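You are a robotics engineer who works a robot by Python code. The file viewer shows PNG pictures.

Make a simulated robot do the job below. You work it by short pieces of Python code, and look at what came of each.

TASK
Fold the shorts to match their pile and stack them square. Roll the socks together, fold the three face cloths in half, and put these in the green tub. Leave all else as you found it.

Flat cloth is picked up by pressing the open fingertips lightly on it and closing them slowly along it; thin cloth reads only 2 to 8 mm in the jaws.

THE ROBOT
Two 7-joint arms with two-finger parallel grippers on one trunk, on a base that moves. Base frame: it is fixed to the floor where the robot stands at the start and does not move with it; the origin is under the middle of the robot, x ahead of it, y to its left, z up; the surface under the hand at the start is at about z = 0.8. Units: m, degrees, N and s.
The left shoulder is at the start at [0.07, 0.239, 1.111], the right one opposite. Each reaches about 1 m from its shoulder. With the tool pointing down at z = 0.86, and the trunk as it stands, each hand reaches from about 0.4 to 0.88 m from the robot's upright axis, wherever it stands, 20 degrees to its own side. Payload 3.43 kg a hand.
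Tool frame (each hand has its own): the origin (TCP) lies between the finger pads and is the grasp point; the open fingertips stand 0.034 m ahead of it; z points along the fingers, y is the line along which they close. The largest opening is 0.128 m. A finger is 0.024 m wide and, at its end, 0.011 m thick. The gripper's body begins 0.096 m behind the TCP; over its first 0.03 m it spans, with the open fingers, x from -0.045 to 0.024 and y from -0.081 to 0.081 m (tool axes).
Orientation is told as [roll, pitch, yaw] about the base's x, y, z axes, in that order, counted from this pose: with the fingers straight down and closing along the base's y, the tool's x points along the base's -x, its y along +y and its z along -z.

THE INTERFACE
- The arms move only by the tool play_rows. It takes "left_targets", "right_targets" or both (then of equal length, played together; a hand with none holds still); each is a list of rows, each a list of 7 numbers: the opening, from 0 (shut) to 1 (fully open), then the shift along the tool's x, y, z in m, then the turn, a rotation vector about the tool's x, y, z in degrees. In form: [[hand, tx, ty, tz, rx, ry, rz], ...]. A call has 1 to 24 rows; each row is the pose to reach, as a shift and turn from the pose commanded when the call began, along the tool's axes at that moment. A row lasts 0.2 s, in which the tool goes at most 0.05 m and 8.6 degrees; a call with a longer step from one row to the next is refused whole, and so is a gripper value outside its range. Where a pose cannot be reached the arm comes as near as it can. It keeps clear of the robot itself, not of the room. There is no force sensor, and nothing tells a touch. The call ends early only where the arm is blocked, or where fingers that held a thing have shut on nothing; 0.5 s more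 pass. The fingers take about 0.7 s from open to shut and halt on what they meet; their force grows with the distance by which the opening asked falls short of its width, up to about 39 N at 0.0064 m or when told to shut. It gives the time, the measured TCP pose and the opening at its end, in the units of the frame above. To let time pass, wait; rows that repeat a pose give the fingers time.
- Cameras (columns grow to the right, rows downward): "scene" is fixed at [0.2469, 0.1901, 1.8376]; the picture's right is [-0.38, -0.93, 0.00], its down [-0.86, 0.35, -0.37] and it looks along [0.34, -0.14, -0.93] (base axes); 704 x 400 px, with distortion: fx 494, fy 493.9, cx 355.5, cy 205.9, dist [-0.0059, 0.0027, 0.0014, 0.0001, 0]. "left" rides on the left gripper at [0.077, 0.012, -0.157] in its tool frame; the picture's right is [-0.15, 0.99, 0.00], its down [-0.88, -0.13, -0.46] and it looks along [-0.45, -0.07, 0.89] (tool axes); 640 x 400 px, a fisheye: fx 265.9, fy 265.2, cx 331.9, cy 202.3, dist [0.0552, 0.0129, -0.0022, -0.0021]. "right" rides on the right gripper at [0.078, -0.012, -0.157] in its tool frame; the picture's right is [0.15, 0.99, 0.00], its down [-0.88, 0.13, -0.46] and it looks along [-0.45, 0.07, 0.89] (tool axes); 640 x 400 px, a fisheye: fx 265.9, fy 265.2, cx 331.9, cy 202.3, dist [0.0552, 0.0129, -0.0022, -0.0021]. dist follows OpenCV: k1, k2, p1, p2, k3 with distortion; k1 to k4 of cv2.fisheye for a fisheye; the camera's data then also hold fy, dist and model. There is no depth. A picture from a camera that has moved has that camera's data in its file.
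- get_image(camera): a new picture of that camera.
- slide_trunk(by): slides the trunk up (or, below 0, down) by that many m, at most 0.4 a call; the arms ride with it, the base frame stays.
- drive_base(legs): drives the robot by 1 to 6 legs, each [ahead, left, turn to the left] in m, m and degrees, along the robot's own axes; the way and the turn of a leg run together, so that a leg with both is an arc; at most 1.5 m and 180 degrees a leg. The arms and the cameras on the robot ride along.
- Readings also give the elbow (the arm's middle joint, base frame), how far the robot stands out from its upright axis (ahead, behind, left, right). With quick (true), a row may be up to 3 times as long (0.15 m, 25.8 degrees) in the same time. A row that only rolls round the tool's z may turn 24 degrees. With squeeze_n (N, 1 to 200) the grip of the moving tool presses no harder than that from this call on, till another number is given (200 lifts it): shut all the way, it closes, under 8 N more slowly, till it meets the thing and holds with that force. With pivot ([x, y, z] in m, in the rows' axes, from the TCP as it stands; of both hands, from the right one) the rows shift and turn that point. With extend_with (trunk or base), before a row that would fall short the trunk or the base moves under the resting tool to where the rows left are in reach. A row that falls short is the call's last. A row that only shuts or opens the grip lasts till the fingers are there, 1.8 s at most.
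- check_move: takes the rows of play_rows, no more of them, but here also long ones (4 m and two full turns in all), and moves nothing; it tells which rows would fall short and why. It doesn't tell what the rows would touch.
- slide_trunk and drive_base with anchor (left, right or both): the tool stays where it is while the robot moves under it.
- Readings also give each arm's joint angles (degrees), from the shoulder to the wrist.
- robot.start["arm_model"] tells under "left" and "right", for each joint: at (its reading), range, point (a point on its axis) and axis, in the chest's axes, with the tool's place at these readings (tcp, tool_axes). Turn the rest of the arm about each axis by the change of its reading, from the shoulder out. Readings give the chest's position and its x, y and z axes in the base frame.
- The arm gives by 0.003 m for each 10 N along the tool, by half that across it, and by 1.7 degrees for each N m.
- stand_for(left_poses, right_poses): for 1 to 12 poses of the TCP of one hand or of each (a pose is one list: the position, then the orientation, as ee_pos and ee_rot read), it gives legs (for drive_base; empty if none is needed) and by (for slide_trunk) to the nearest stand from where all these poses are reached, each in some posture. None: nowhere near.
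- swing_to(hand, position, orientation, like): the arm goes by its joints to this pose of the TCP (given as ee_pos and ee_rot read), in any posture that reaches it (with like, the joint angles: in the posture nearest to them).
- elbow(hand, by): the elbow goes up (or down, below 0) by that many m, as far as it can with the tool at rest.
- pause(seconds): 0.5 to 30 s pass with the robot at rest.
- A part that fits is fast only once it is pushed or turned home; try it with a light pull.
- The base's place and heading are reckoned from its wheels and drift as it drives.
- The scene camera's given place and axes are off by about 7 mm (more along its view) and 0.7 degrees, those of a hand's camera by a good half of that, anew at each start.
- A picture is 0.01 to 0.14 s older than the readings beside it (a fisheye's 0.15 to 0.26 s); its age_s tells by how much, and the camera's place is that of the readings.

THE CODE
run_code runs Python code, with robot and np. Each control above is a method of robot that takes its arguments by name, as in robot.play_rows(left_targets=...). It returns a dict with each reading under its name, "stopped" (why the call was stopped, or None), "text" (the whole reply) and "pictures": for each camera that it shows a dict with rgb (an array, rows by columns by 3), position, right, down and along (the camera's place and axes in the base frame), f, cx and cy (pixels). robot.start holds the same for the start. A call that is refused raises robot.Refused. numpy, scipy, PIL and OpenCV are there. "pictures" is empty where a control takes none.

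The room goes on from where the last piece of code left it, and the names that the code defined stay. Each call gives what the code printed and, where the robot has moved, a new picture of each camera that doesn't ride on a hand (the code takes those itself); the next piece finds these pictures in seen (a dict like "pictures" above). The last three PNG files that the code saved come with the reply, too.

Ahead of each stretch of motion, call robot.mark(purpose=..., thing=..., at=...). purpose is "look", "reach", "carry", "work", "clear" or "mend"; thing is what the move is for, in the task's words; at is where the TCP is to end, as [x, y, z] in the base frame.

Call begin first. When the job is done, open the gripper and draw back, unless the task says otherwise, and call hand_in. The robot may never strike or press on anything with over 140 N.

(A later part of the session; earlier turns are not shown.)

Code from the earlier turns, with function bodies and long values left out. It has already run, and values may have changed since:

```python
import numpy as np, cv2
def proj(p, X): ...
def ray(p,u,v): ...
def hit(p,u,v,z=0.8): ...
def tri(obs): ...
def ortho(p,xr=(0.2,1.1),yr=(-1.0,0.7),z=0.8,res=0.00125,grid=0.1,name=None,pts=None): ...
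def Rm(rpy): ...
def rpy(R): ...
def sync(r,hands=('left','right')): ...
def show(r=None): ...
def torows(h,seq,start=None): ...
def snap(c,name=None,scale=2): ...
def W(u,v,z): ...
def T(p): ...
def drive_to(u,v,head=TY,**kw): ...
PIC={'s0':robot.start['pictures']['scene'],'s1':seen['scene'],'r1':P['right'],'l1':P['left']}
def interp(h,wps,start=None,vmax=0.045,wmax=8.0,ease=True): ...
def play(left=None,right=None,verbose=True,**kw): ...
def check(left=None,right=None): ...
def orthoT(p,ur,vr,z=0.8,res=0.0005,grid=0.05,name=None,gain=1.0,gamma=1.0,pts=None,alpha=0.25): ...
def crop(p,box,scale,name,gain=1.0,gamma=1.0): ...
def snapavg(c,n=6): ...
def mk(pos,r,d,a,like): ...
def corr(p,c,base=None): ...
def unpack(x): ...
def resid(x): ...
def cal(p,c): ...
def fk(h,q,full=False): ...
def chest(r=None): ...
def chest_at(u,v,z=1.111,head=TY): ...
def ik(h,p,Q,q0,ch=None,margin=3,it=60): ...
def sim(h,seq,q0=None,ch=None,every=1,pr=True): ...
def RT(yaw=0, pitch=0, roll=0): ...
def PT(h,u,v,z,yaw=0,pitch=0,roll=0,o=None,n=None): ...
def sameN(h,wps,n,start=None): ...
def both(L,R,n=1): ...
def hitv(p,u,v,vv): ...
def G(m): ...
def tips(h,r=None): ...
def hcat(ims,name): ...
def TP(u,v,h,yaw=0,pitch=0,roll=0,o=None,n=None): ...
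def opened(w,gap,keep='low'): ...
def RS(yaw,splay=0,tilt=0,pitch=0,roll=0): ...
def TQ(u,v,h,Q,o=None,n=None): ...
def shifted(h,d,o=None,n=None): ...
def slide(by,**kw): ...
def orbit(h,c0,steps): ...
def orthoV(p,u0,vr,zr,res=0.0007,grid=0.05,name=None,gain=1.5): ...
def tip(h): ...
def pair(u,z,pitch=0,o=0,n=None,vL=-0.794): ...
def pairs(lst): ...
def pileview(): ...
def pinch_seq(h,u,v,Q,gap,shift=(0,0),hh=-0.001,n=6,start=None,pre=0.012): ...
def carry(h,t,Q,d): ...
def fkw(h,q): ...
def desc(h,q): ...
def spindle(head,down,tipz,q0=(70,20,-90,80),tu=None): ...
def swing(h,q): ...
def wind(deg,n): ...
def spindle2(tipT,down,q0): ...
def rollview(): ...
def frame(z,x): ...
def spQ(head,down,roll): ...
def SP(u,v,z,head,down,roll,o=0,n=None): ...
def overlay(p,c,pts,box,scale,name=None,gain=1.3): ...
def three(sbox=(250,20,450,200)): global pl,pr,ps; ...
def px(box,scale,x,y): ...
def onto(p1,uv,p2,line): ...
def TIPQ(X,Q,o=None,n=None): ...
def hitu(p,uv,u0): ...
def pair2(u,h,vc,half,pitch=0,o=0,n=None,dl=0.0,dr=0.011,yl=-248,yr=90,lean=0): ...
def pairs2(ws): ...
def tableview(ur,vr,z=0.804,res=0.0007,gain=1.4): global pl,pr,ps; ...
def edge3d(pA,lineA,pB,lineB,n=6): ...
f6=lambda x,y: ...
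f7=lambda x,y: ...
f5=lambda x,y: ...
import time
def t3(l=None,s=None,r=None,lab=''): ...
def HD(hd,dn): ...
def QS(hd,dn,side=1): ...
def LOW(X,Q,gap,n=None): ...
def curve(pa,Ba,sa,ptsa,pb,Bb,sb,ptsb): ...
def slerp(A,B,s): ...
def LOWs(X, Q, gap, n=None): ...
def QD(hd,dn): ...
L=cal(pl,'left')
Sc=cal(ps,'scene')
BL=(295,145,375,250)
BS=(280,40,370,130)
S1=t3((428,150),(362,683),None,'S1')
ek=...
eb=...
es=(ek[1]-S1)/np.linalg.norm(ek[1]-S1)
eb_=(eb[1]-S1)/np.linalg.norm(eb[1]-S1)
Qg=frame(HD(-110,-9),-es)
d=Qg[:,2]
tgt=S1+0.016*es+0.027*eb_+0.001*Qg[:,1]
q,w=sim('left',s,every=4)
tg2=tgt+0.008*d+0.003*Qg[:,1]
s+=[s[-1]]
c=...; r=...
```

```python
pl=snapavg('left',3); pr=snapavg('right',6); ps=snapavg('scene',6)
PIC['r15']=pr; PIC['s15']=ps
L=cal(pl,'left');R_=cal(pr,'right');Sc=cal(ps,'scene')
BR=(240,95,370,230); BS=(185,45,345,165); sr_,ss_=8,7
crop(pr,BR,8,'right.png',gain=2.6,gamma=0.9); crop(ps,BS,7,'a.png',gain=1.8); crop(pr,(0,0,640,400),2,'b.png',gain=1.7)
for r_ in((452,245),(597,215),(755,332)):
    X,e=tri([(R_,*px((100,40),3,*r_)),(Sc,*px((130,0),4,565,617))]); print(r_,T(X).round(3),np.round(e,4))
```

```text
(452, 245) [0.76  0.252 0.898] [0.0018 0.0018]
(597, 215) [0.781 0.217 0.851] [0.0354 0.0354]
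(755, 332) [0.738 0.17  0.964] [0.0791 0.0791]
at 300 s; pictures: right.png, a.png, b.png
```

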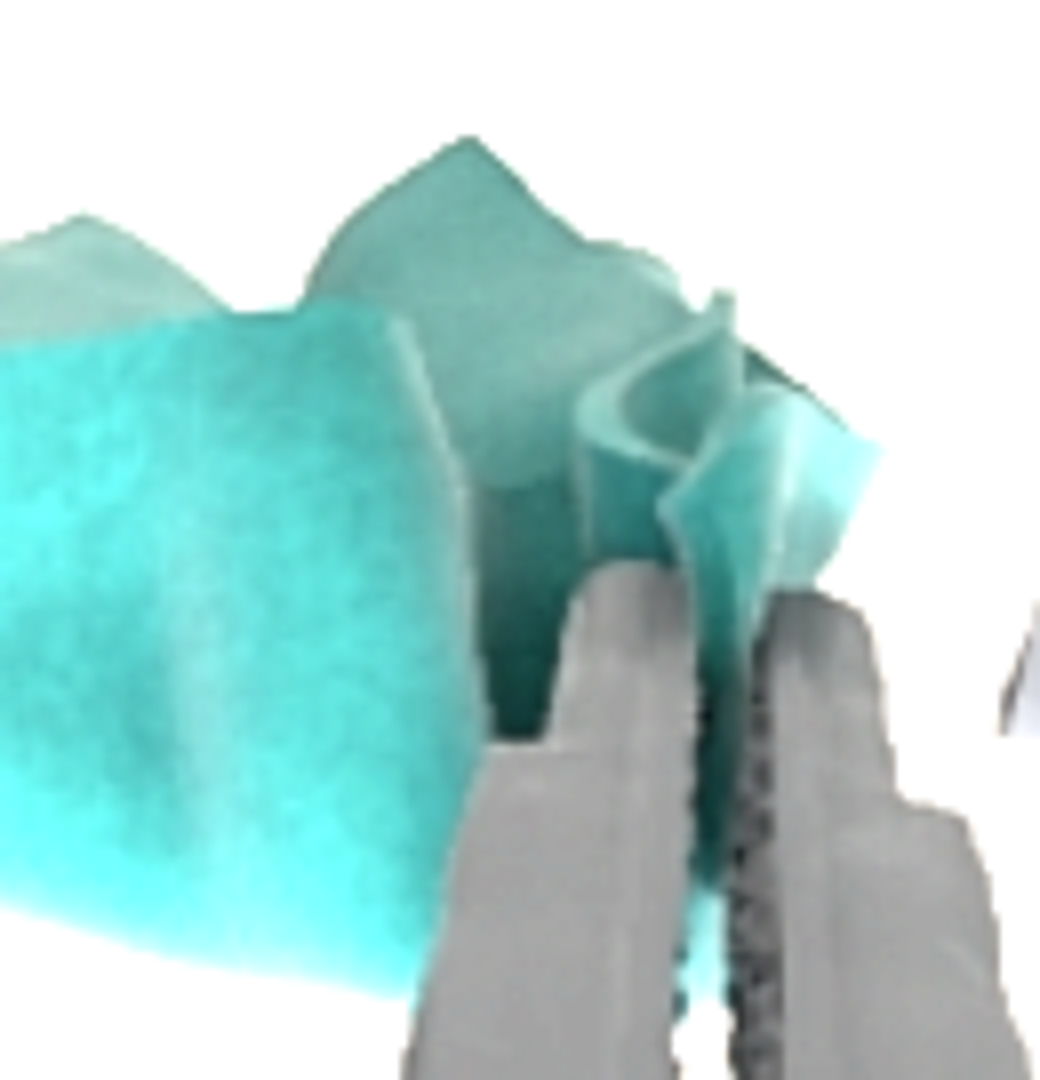

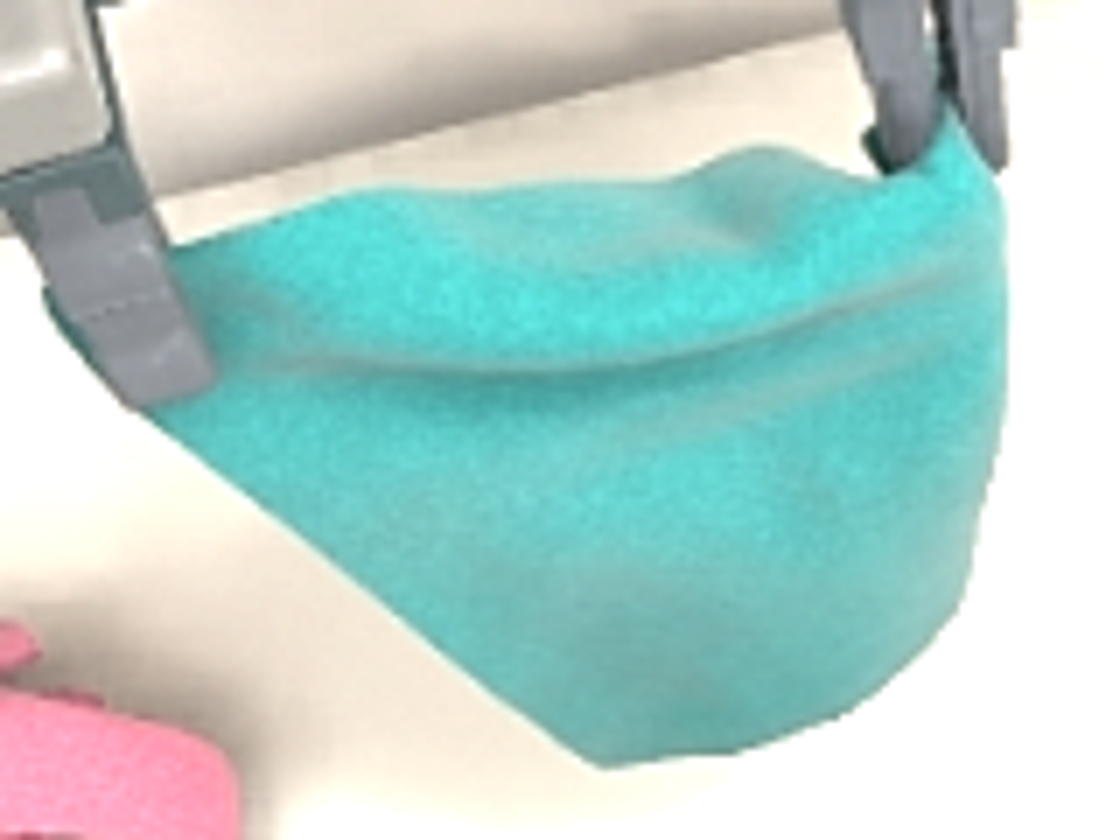

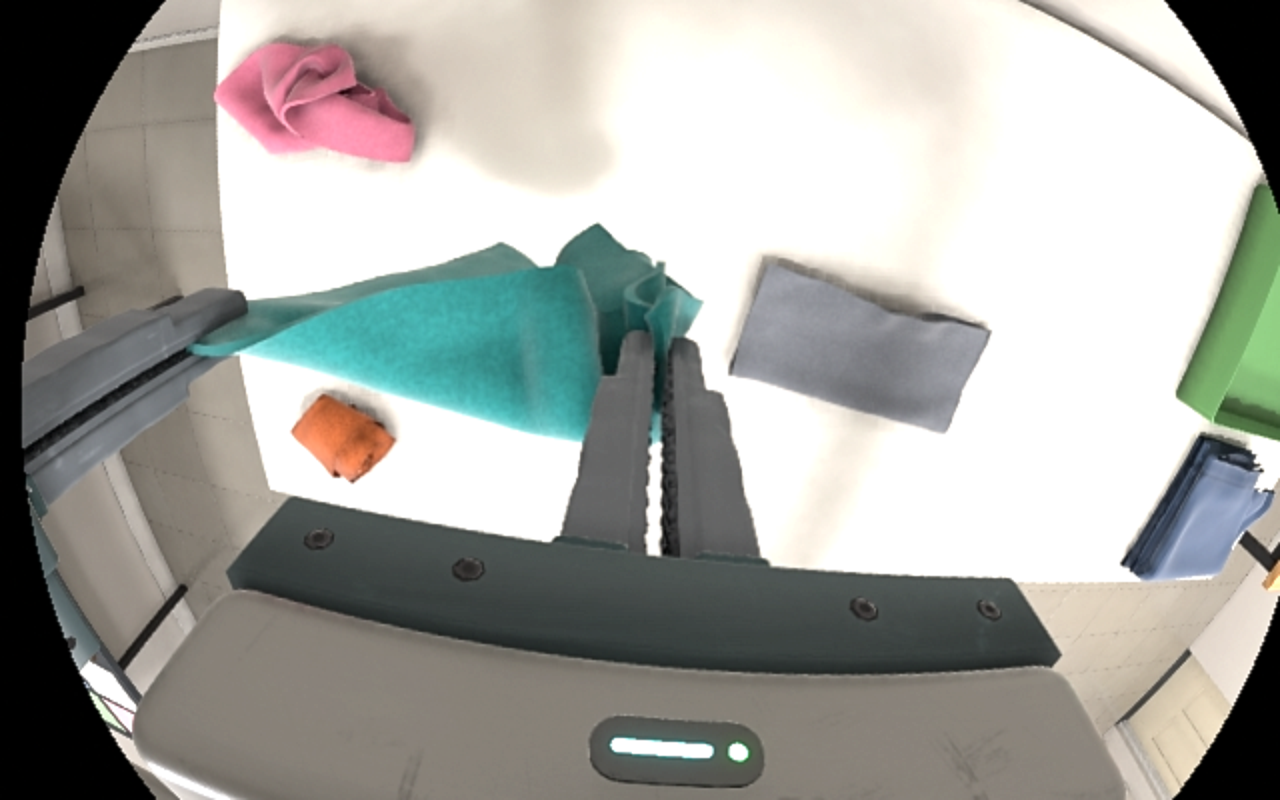

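```python
X=t3(None,(765,147),(395,315),'pleat point')
full=(0,0,640,400)
ek=curve(Sc,BS,7,[(175,247),(270,222),(370,190),(480,186),(600,182),(680,175),(765,147)],R_,full,2,[(195,350),(240,348),(300,318),(340,298),(400,282),(480,274),(540,266),(577,268)])
print('len',sum(np.linalg.norm(a-b) for a,b in zip(ek[:-1],ek[1:])))
print('left edge'); el=curve(Sc,BS,7,[(140,410),(300,525),(450,650),(600,768)],R_,full,2,[(245,300),(300,294),(360,282),(430,262),(502,243)])
print('bottom'); eb=curve(Sc,BS,7,[(600,768),(730,755),(850,712),(950,615)],R_,full,2,[(502,243),(520,252),(537,266),(560,290),(600,330)])
w=ray(R_,*px(BR,8,470,135)); print([T(R_['position']+w*(z-R_['position'][2])/w[2]).round(3).tolist() for z in(1.05,1.0,0.95,0.9)])
print([T(tip(h)).round(3) for h in('left','right')])
```

```text
pleat point [0.7973 0.1611 1.1093] [0.001 0.001]
(175, 247) [0.7673 0.303  1.1647] 0.0001
(270, 222) [0.7704 0.281  1.1613] 0.0
(370, 190) [0.781  0.2576 1.1506] 0.0001
(480, 186) [0.7887 0.2328 1.1326] 0.0001
(600, 182) [0.7919 0.2044 1.119 ] 0.0001
(680, 175) [0.7946 0.1848 1.1108] 0.0001
(765, 147) [0.7974 0.162  1.1095] 0.0001
len 0.15800383912916965
left edge
(140, 410) [0.7682 0.3279 1.1083] 0.0001
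(300, 525) [0.7618 0.3033 1.0539] 0.0
(450, 650) [0.7604 0.2797 0.9795] 0.0001
(600, 768) [0.7599 0.2527 0.8955] 0.001
bottom
(600, 768) [0.7594 0.2518 0.8956] 0.0001
(730, 755) [0.7424 0.2129 0.9125] 0.0001
(850, 712) [0.7259 0.1763 0.9474] 0.0001
(950, 615) [0.7266 0.1511 0.9862] 0.0078
[[0.807, 0.161, 1.05], [0.8, 0.166, 1.0], [0.792, 0.171, 0.95], [0.785, 0.177, 0.9]]
[array([0.77 , 0.318, 1.132]), array([0.77 , 0.122, 1.132])]
at 300 s; pictures: none, as the robot has not moved
```

```python
robot.mark(purpose='work',thing='teal face cloth',at=[float(x) for x in TP(0.77,0.34,0.325,-90)[0]])
sl=interp('left',[TP(0.77,0.338,0.325,-90,o=0,n=4)]); sr=interp('right',[TP(0.77,0.112,0.33,180,o=0,n=4)])
r=play(left=sl,right=sr); time.sleep(0.8)
pl=snap('left'); pr=snapavg('right',4); ps=snapavg('scene',4)
crop(pr,(90,80,400,260),4,'right.png',gain=2.0); crop(ps,(165,40,355,175),6,'a.png',gain=1.8)
```

```text
t 301.2 stopped: None base [0.1714, 0.06, -5.1] chest z 1.2517
  left [0.7977, 0.2667, 1.1602] [0.0, -0.5, -95.3] open 0.0029 q [100.8, 45.5, -82.8, 100.2, 100.3, -102.7, -33.4] elb [0.609, 0.54, 1.317]
  right [0.7784, 0.0411, 1.1664] [-0.1, -0.1, 174.6] open 0.005 q [106.1, 9.3, -89.7, 84.0, 105.4, -94.3, -104.7] elb [0.627, -0.264, 1.371]
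at 303 s; pictures: scene, right.png, a.png
```

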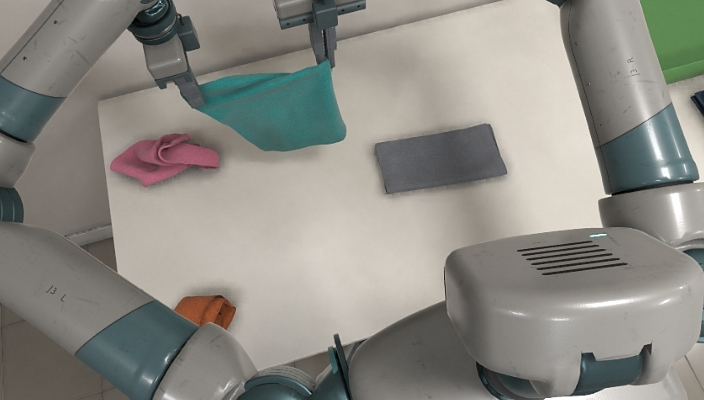

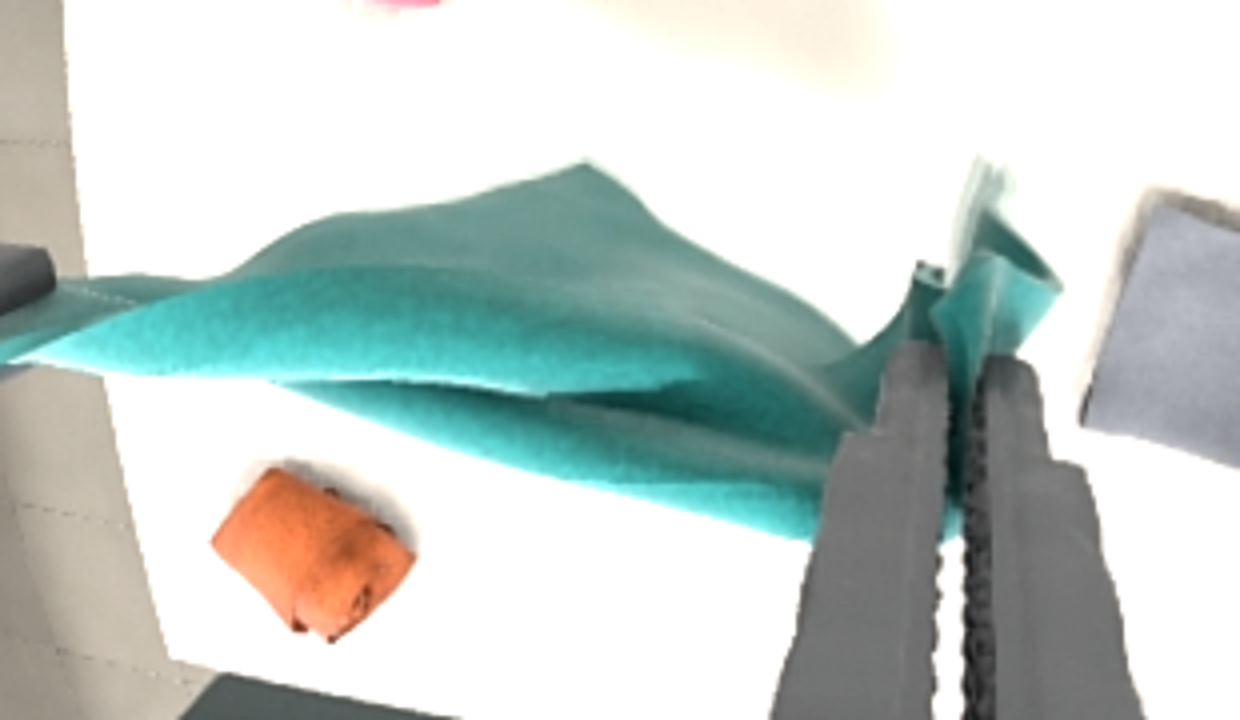

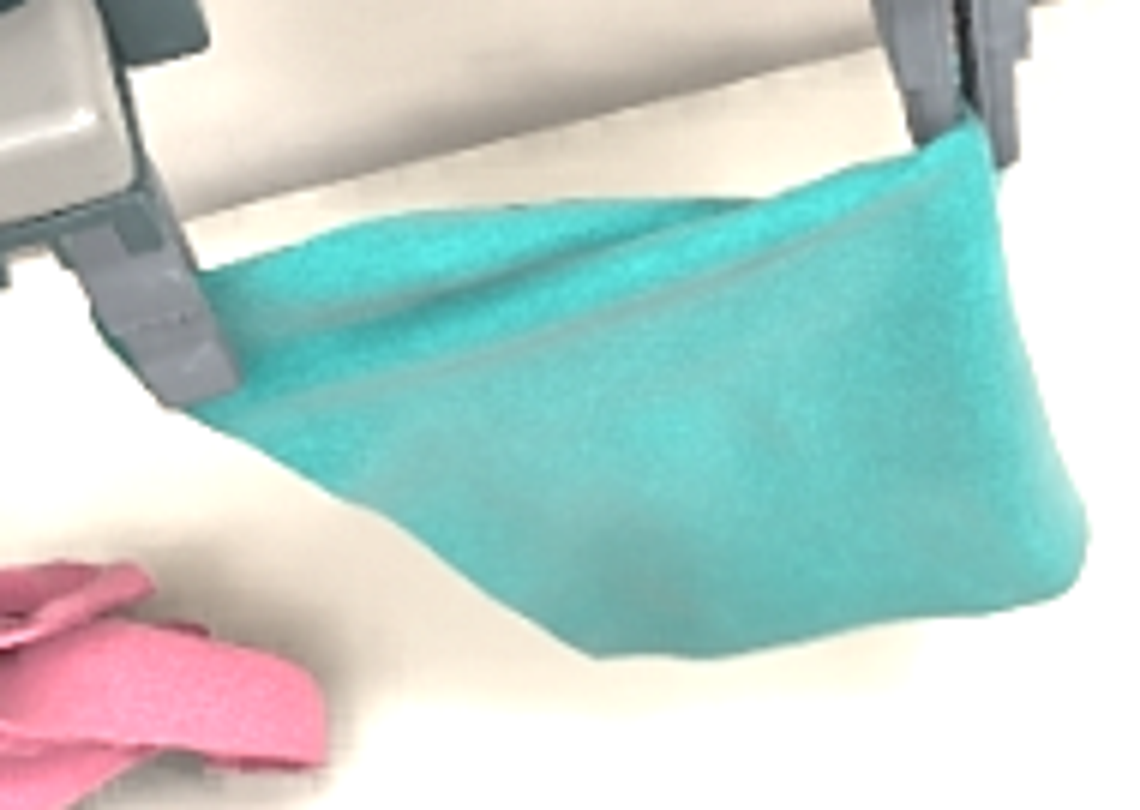

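```python
Lw=[TP(0.86,0.325,0.305,-90,8,o=0)]; Rw=[TP(0.86,0.100,0.31,180,58,o=0)]
b=both(Lw,Rw,10); sim('right',b['right'],every=3); sim('left',b['left'],every=9)
c=check(**b)
if 'every row' in c['text']:
    robot.mark(purpose='carry',thing='teal face cloth',at=[float(x) for x in Rw[0][0]])
    r=play(**b); time.sleep(1.2)
    pl=snapavg('left',2); pr=snapavg('right',3); ps=snapavg('scene',3)
    crop(pr,(60,20,500,330),3,'right.png',gain=1.8); crop(ps,(165,0,365,160),6,'a.png',gain=1.8); crop(pl,(160,40,500,300),3,'left.png',gain=1.5)
```

```text
right 0 [0.776 0.111 1.162] [ 111.   10.  -97.   88.  105.  -86. -104.] err 0.0 0.0 elb [ 0.64 -0.21  1.4 ]
right 3 [0.794 0.107 1.152] [ 112.   11. -100.   99.   88.  -80.  -92.] err 0.0 0.0 elb [ 0.64 -0.22  1.41]
right 6 [0.813 0.104 1.141] [ 110.   12. -103.  109.   65.  -81.  -79.] err 0.0 0.0 elb [ 0.64 -0.23  1.39]
right 9 [0.831 0.1   1.13 ] [ 107.   11. -108.  115.   42.  -87.  -68.] err 0.0 0.0 elb [ 0.65 -0.22  1.37]
left 0 [0.779 0.337 1.159] [ 113.   44. -103.   98.  106.  -91.  -37.] err 0.0 0.0 elb [0.55 0.59 1.38]
left 9 [0.855 0.325 1.141] [ 109.   39. -102.   89.   99.  -85.  -41.] err 0.0 0.0 elb [0.58 0.56 1.36]
every row is in reach
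t 307.4 stopped: None base [0.1714, 0.06, -5.1] chest z 1.251
  left [0.8813, 0.2461, 1.1401] [7.7, -0.2, -95.1] open 0.0029 q [99.1, 39.9, -84.8, 89.8, 90.9, -95.8, -39.7] elb [0.633, 0.505, 1.31]
  right [0.8383, 0.0239, 1.1301] [-0.2, 58.1, 174.4] open 0.005 q [107.0, 11.1, -107.9, 115.2, 42.5, -87.4, -68.0] elb [0.625, -0.278, 1.367]
at 309 s; pictures: scene, right.png, a.png, left.png
```

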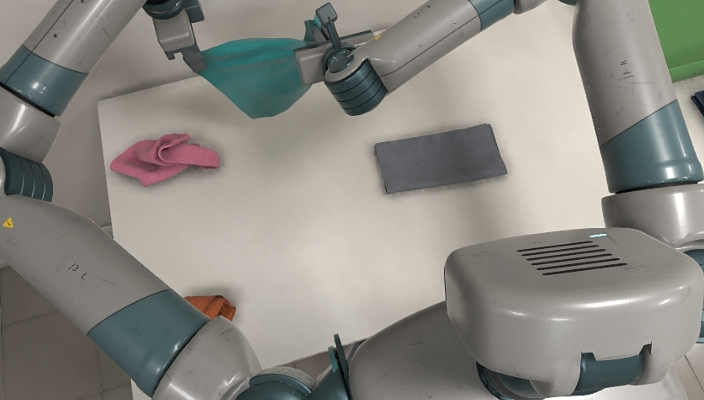

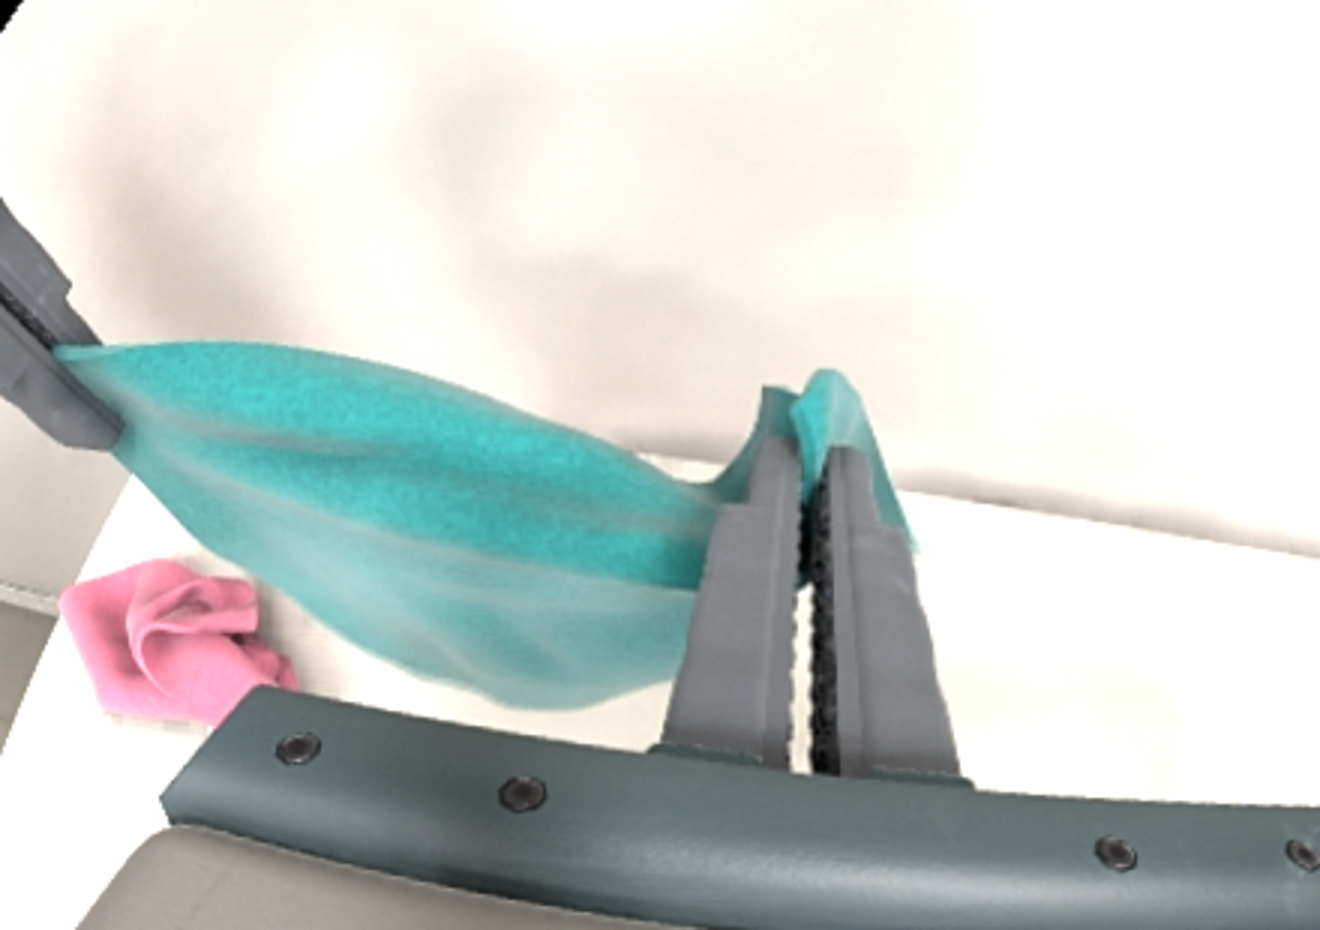

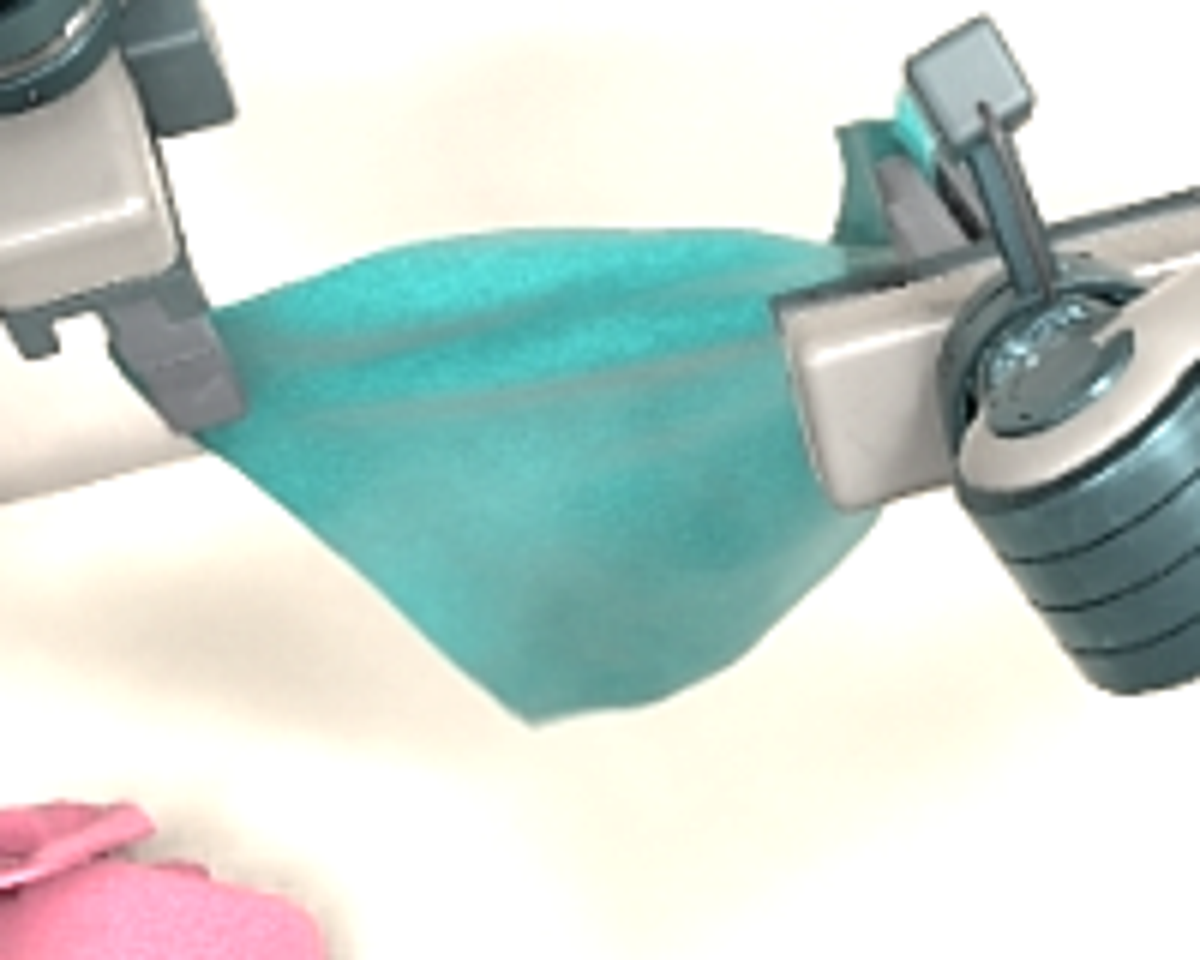

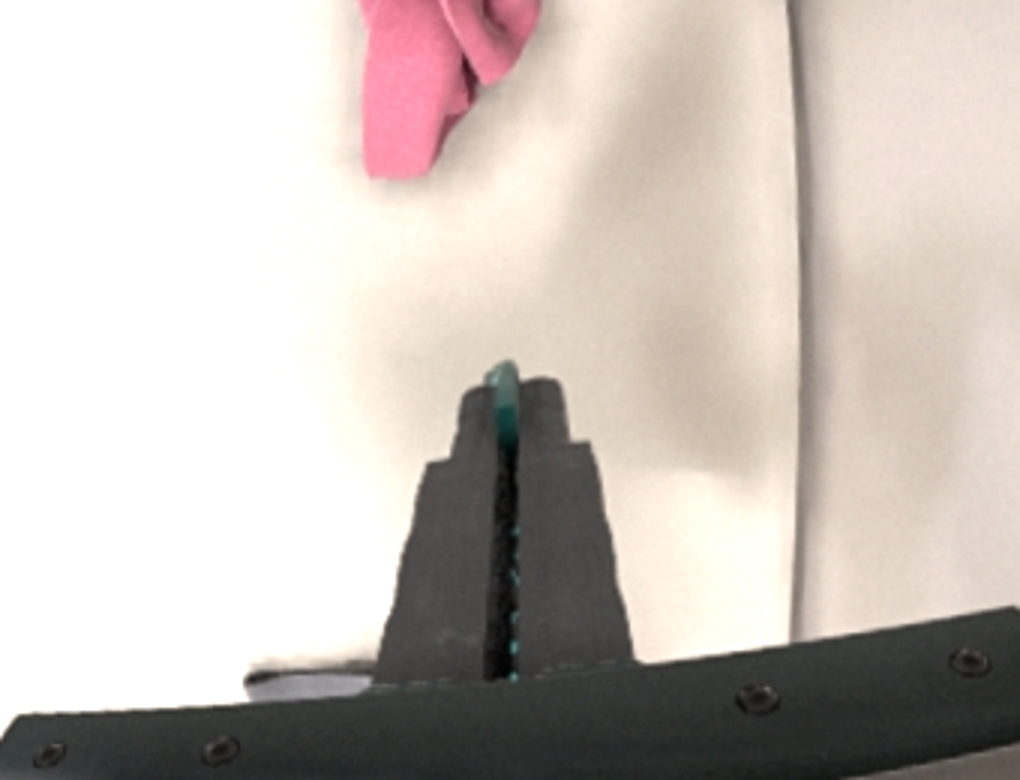

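```python
pr=snapavg('right',6); ps=snapavg('scene',6)
R_=cal(pr,'right');Sc=cal(ps,'scene')
BR=(60,20); BS=(165,0); sr_,ss_=3,6
print([T(tip(h)).round(3) for h in('left','right')])
t3(None,(838,130),(762,388),'ear fold'); t3(None,(835,245),(715,485),'notch'); t3(None,(905,90),(828,370),'loop top')
t3(None,(535,725),(520,707),'O?')
ek=curve(Sc,BS,6,[(222,310),(300,285),(400,243),(520,230),(650,230),(750,232),(835,245)],R_,BR,3,[(55,350),(150,343),(270,342),(400,372),(520,408),(620,450),(715,487)])
print('len',sum(np.linalg.norm(a-b) for a,b in zip(ek[:-1],ek[1:])))
crop(pr,(280,130,380,230),10,'right.png',gain=2.2); crop(ps,(290,0,345,60),16,'a.png',gain=1.8)
```

```text
[array([0.86 , 0.325, 1.107]), array([0.86 , 0.1  , 1.112])]
ear fold [0.9049 0.1171 1.0945] [0.0015 0.0015]
notch [0.8872 0.1272 1.0649] [0.0022 0.0022]
loop top [0.857  0.1022 1.1556] [0.0017 0.0017]
O? [0.8923 0.2589 0.8177] [0.016 0.016]
(222, 310) [1.0041 0.3325 0.9718] 0.0
(300, 285) [0.9644 0.2987 1.018 ] 0.0001
(400, 243) [0.9018 0.2578 1.0936] 0.0
(520, 230) [0.8969 0.2212 1.0918] 0.0001
(650, 230) [0.895  0.1821 1.0805] 0.0001
(750, 232) [0.8877 0.1519 1.0768] 0.0
(835, 245) [0.8861 0.1272 1.0658] 0.0019
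len 0.31219461279907307
at 311 s; pictures: right.png, a.png
```

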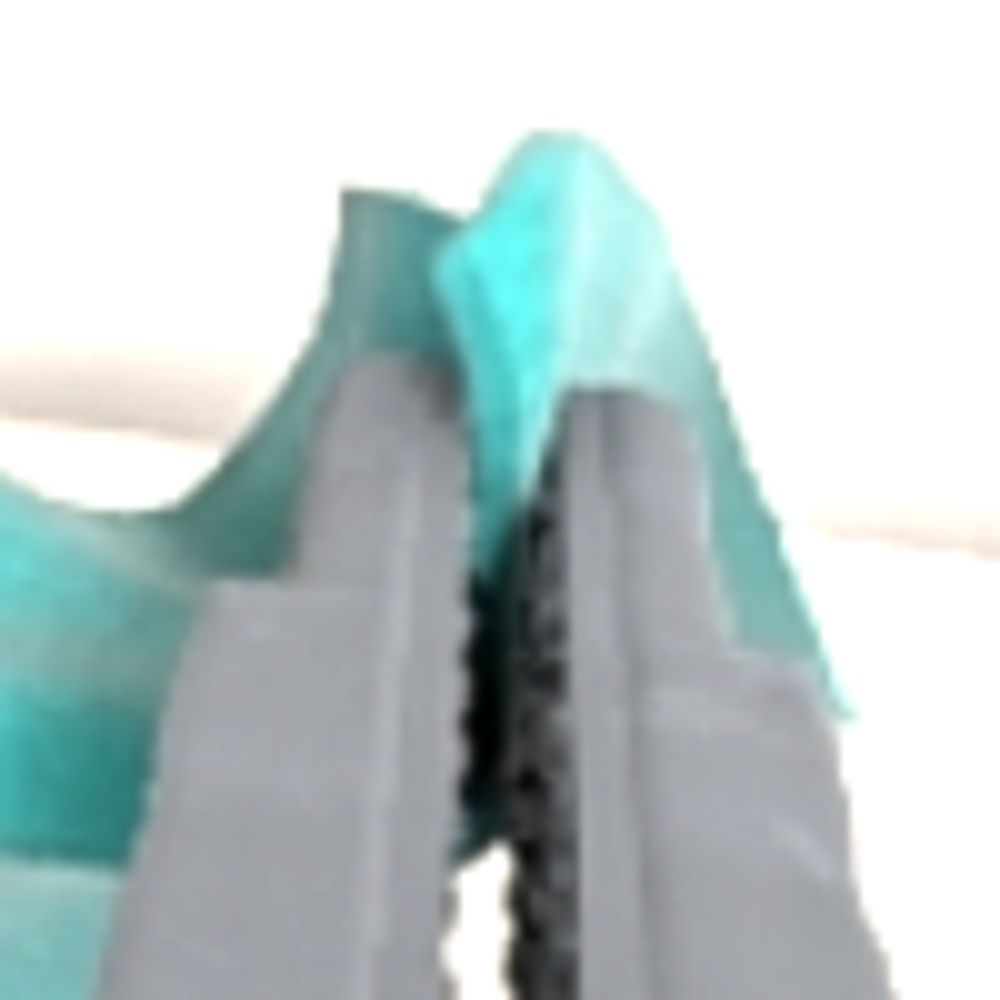

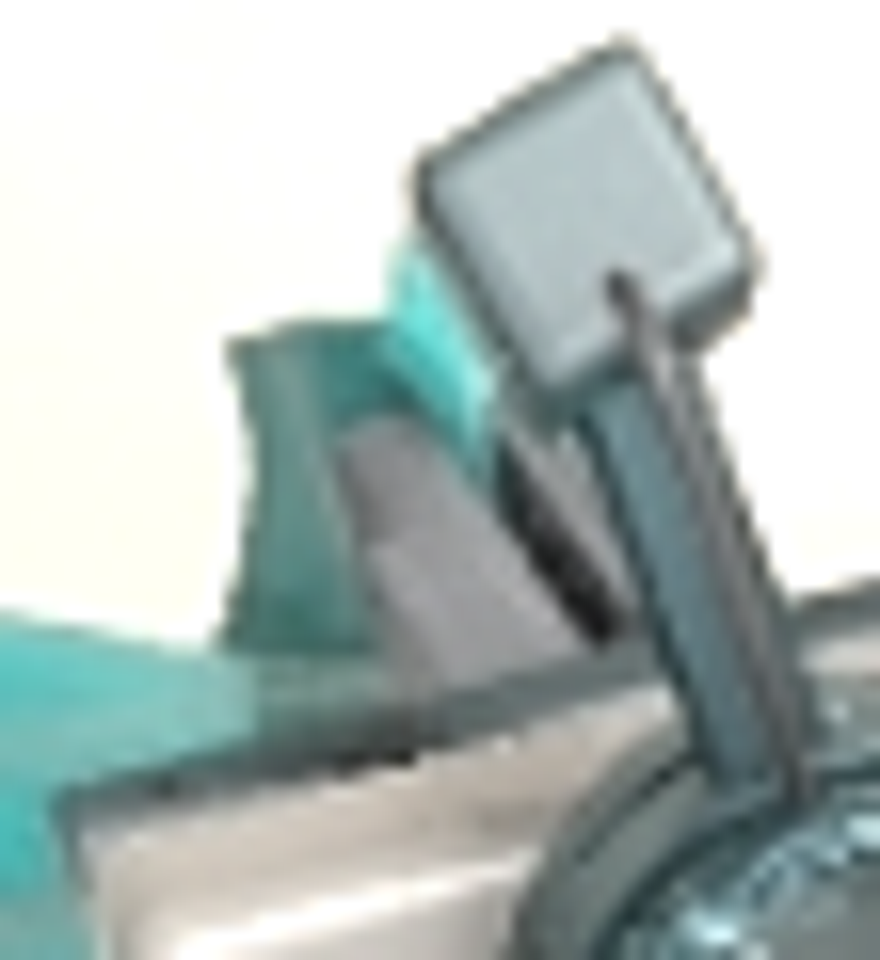

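```python
def pr3(u,h,pl_,pr_,vl=0.325,vr=0.100,n=2,dz=0.0): return TP(u,vl,h,-90,pl_,o=0,n=n),TP(u,vr,h+dz,180,pr_,o=0,n=n)
ws=[pr3(0.855,0.275,10,57,dz=0.003),pr3(0.835,0.245,13,55),pr3(0.805,0.22,16,52),pr3(0.765,0.19,18,48),pr3(0.715,0.155,18,42,n=3)]
b=pairs2(ws); sim('right',b['right'],every=5)
c=check(**b)
if 'every row' in c['text']:
    robot.mark(purpose='work',thing='teal face cloth',at=[float(x) for x in ws[-1][1][0]])
    r=play(**b); time.sleep(0.5)
    pl=snapavg('left',2); pr=snapavg('right',3); ps=snapavg('scene',3)
    crop(pr,(60,20,500,330),3,'right.png',gain=1.6); crop(ps,(175,50,395,230),5,'a.png',gain=1.6); crop(pl,(160,40,500,300),3,'left.png',gain=1.5)
```

```text
right 0 [0.829 0.1   1.114] [ 105.   11. -108.  115.   41.  -87.  -68.] err 0.0 0.0 elb [ 0.65 -0.22  1.35]
right 5 [0.778 0.1   1.043] [ 101.    9. -112.  120.   41.  -90.  -61.] err 0.0 0.0 elb [ 0.66 -0.2   1.32]
right 10 [0.692 0.1   0.982] [  99.    5. -115.  127.   47.  -91.  -51.] err 0.0 0.0 elb [ 0.67 -0.18  1.3 ]
every row is in reach
t 314.6 stopped: None base [0.1714, 0.06, -5.1] chest z 1.2467
  left [0.7309, 0.2603, 0.9888] [17.9, -0.3, -95.2] open 0.0029 q [86.1, 55.0, -90.8, 130.4, 68.1, -83.8, -13.0] elb [0.569, 0.594, 1.228]
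  right [0.7, 0.0371, 0.9826] [0.1, 42.1, 174.5] open 0.005 q [94.9, 6.8, -110.5, 127.4, 46.2, -95.3, -54.5] elb [0.646, -0.249, 1.272]
at 315 s; pictures: scene, right.png, a.png, left.png
```

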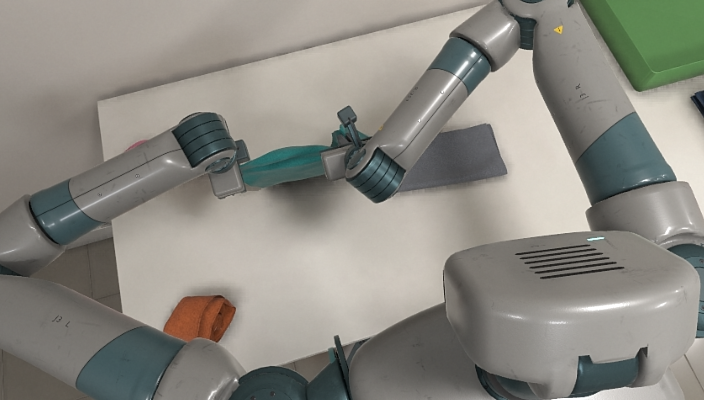

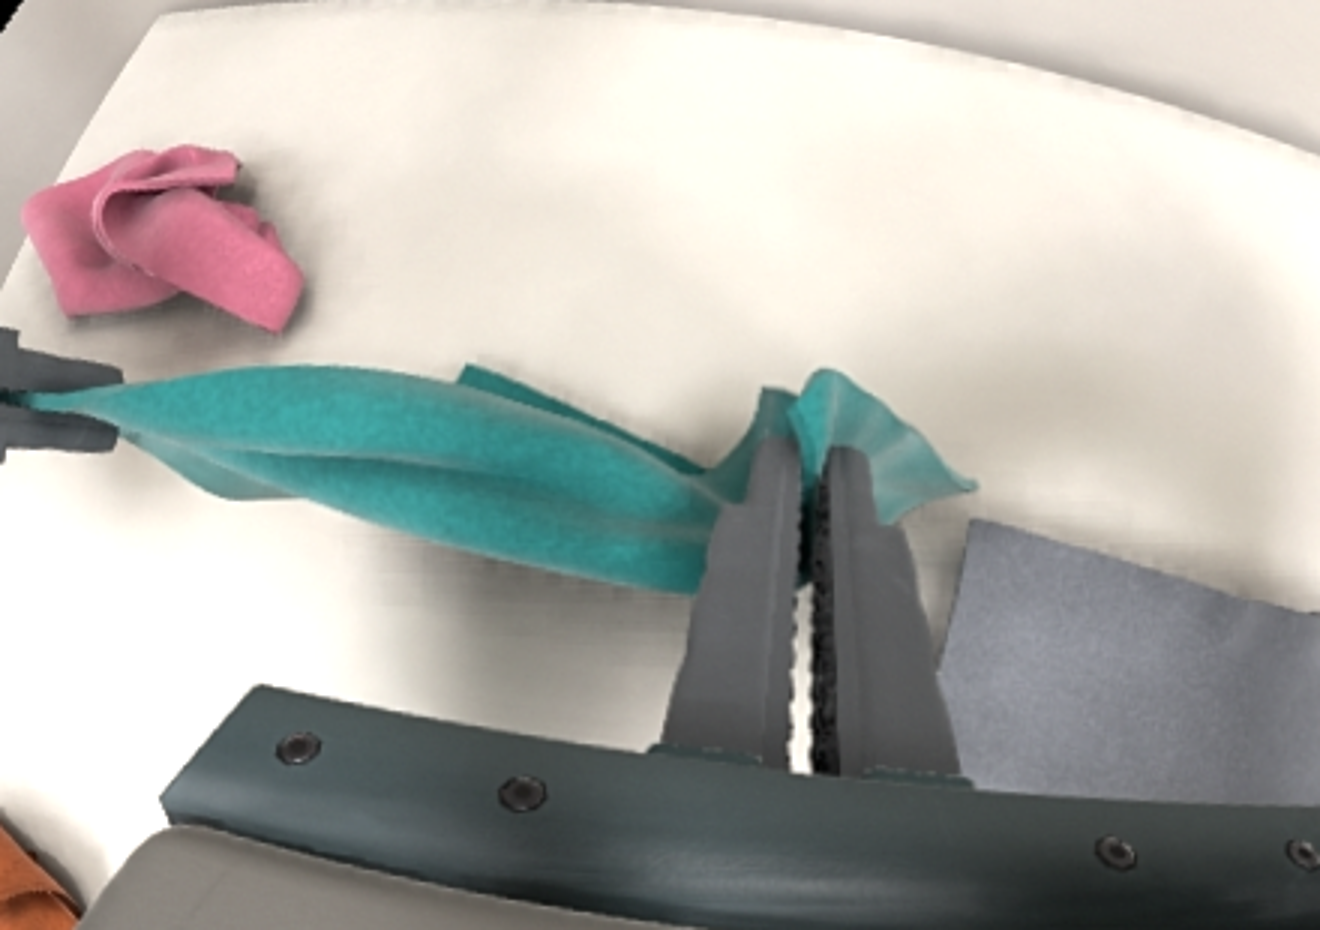

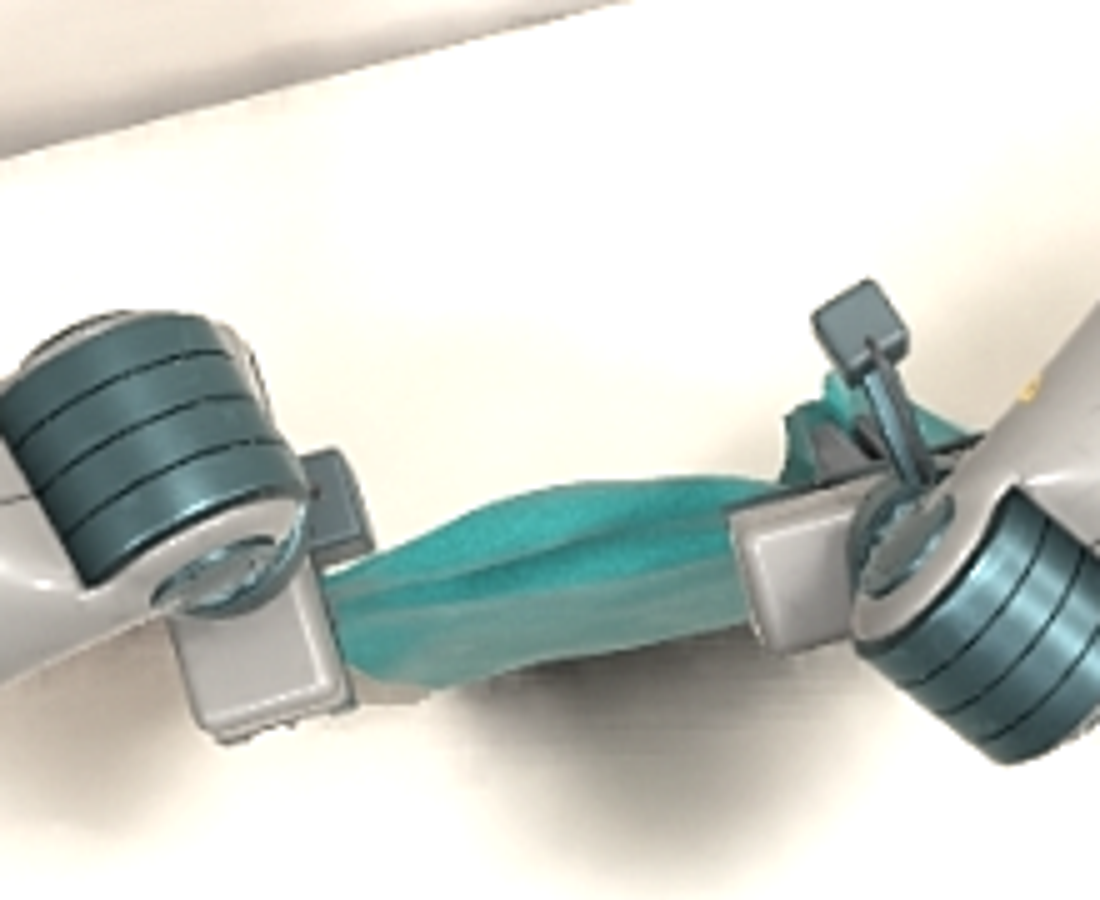

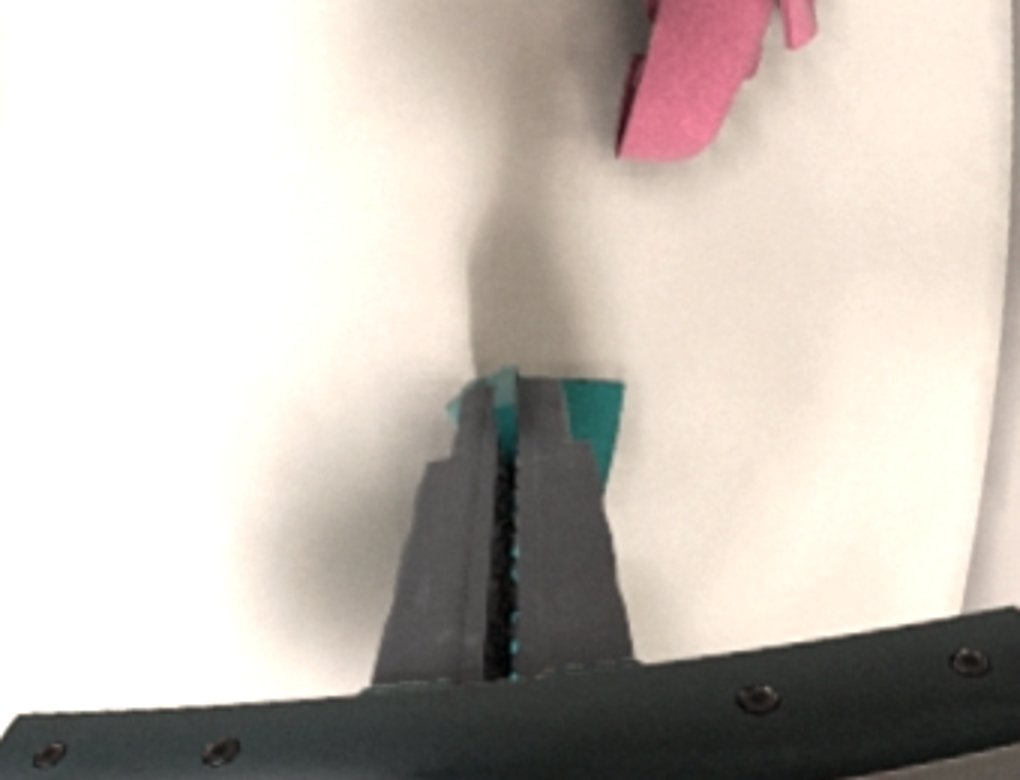

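```python
pl=snapavg('left',4); pr=snapavg('right',6); ps=snapavg('scene',6)
L=cal(pl,'left');R_=cal(pr,'right');Sc=cal(ps,'scene')
print('O left',T(hit(L,*px((160,40),3,624,382),0.804)).round(3),'edge',T(hit(L,*px((160,40),3,608,480),0.804)).round(3),T(hit(L,*px((160,40),3,560,380),0.804)).round(3))
print('O right',T(hit(R_,*px((60,20),3,467,364),0.804)).round(3),'edge',T(hit(R_,*px((60,20),3,700,468),0.804)).round(3))
for z in(0.804,0.83,0.86): print('S2',T(hit(R_,*px((60,20),3,976,485),z)).round(3))
crop(pr,(270,125,400,225),9,'right.png',gain=2.0); crop(ps,(320,105,390,160),14,'a.png',gain=1.8)
```

```text
O left [0.804 0.265 0.804] edge [0.79  0.214 0.804] [0.772 0.274 0.804]
O right [0.812 0.268 0.804] edge [0.772 0.144 0.804]
S2 [0.782 0.015 0.804]
S2 [0.772 0.023 0.83 ]
S2 [0.76  0.031 0.86 ]
at 315 s; pictures: right.png, a.png
```

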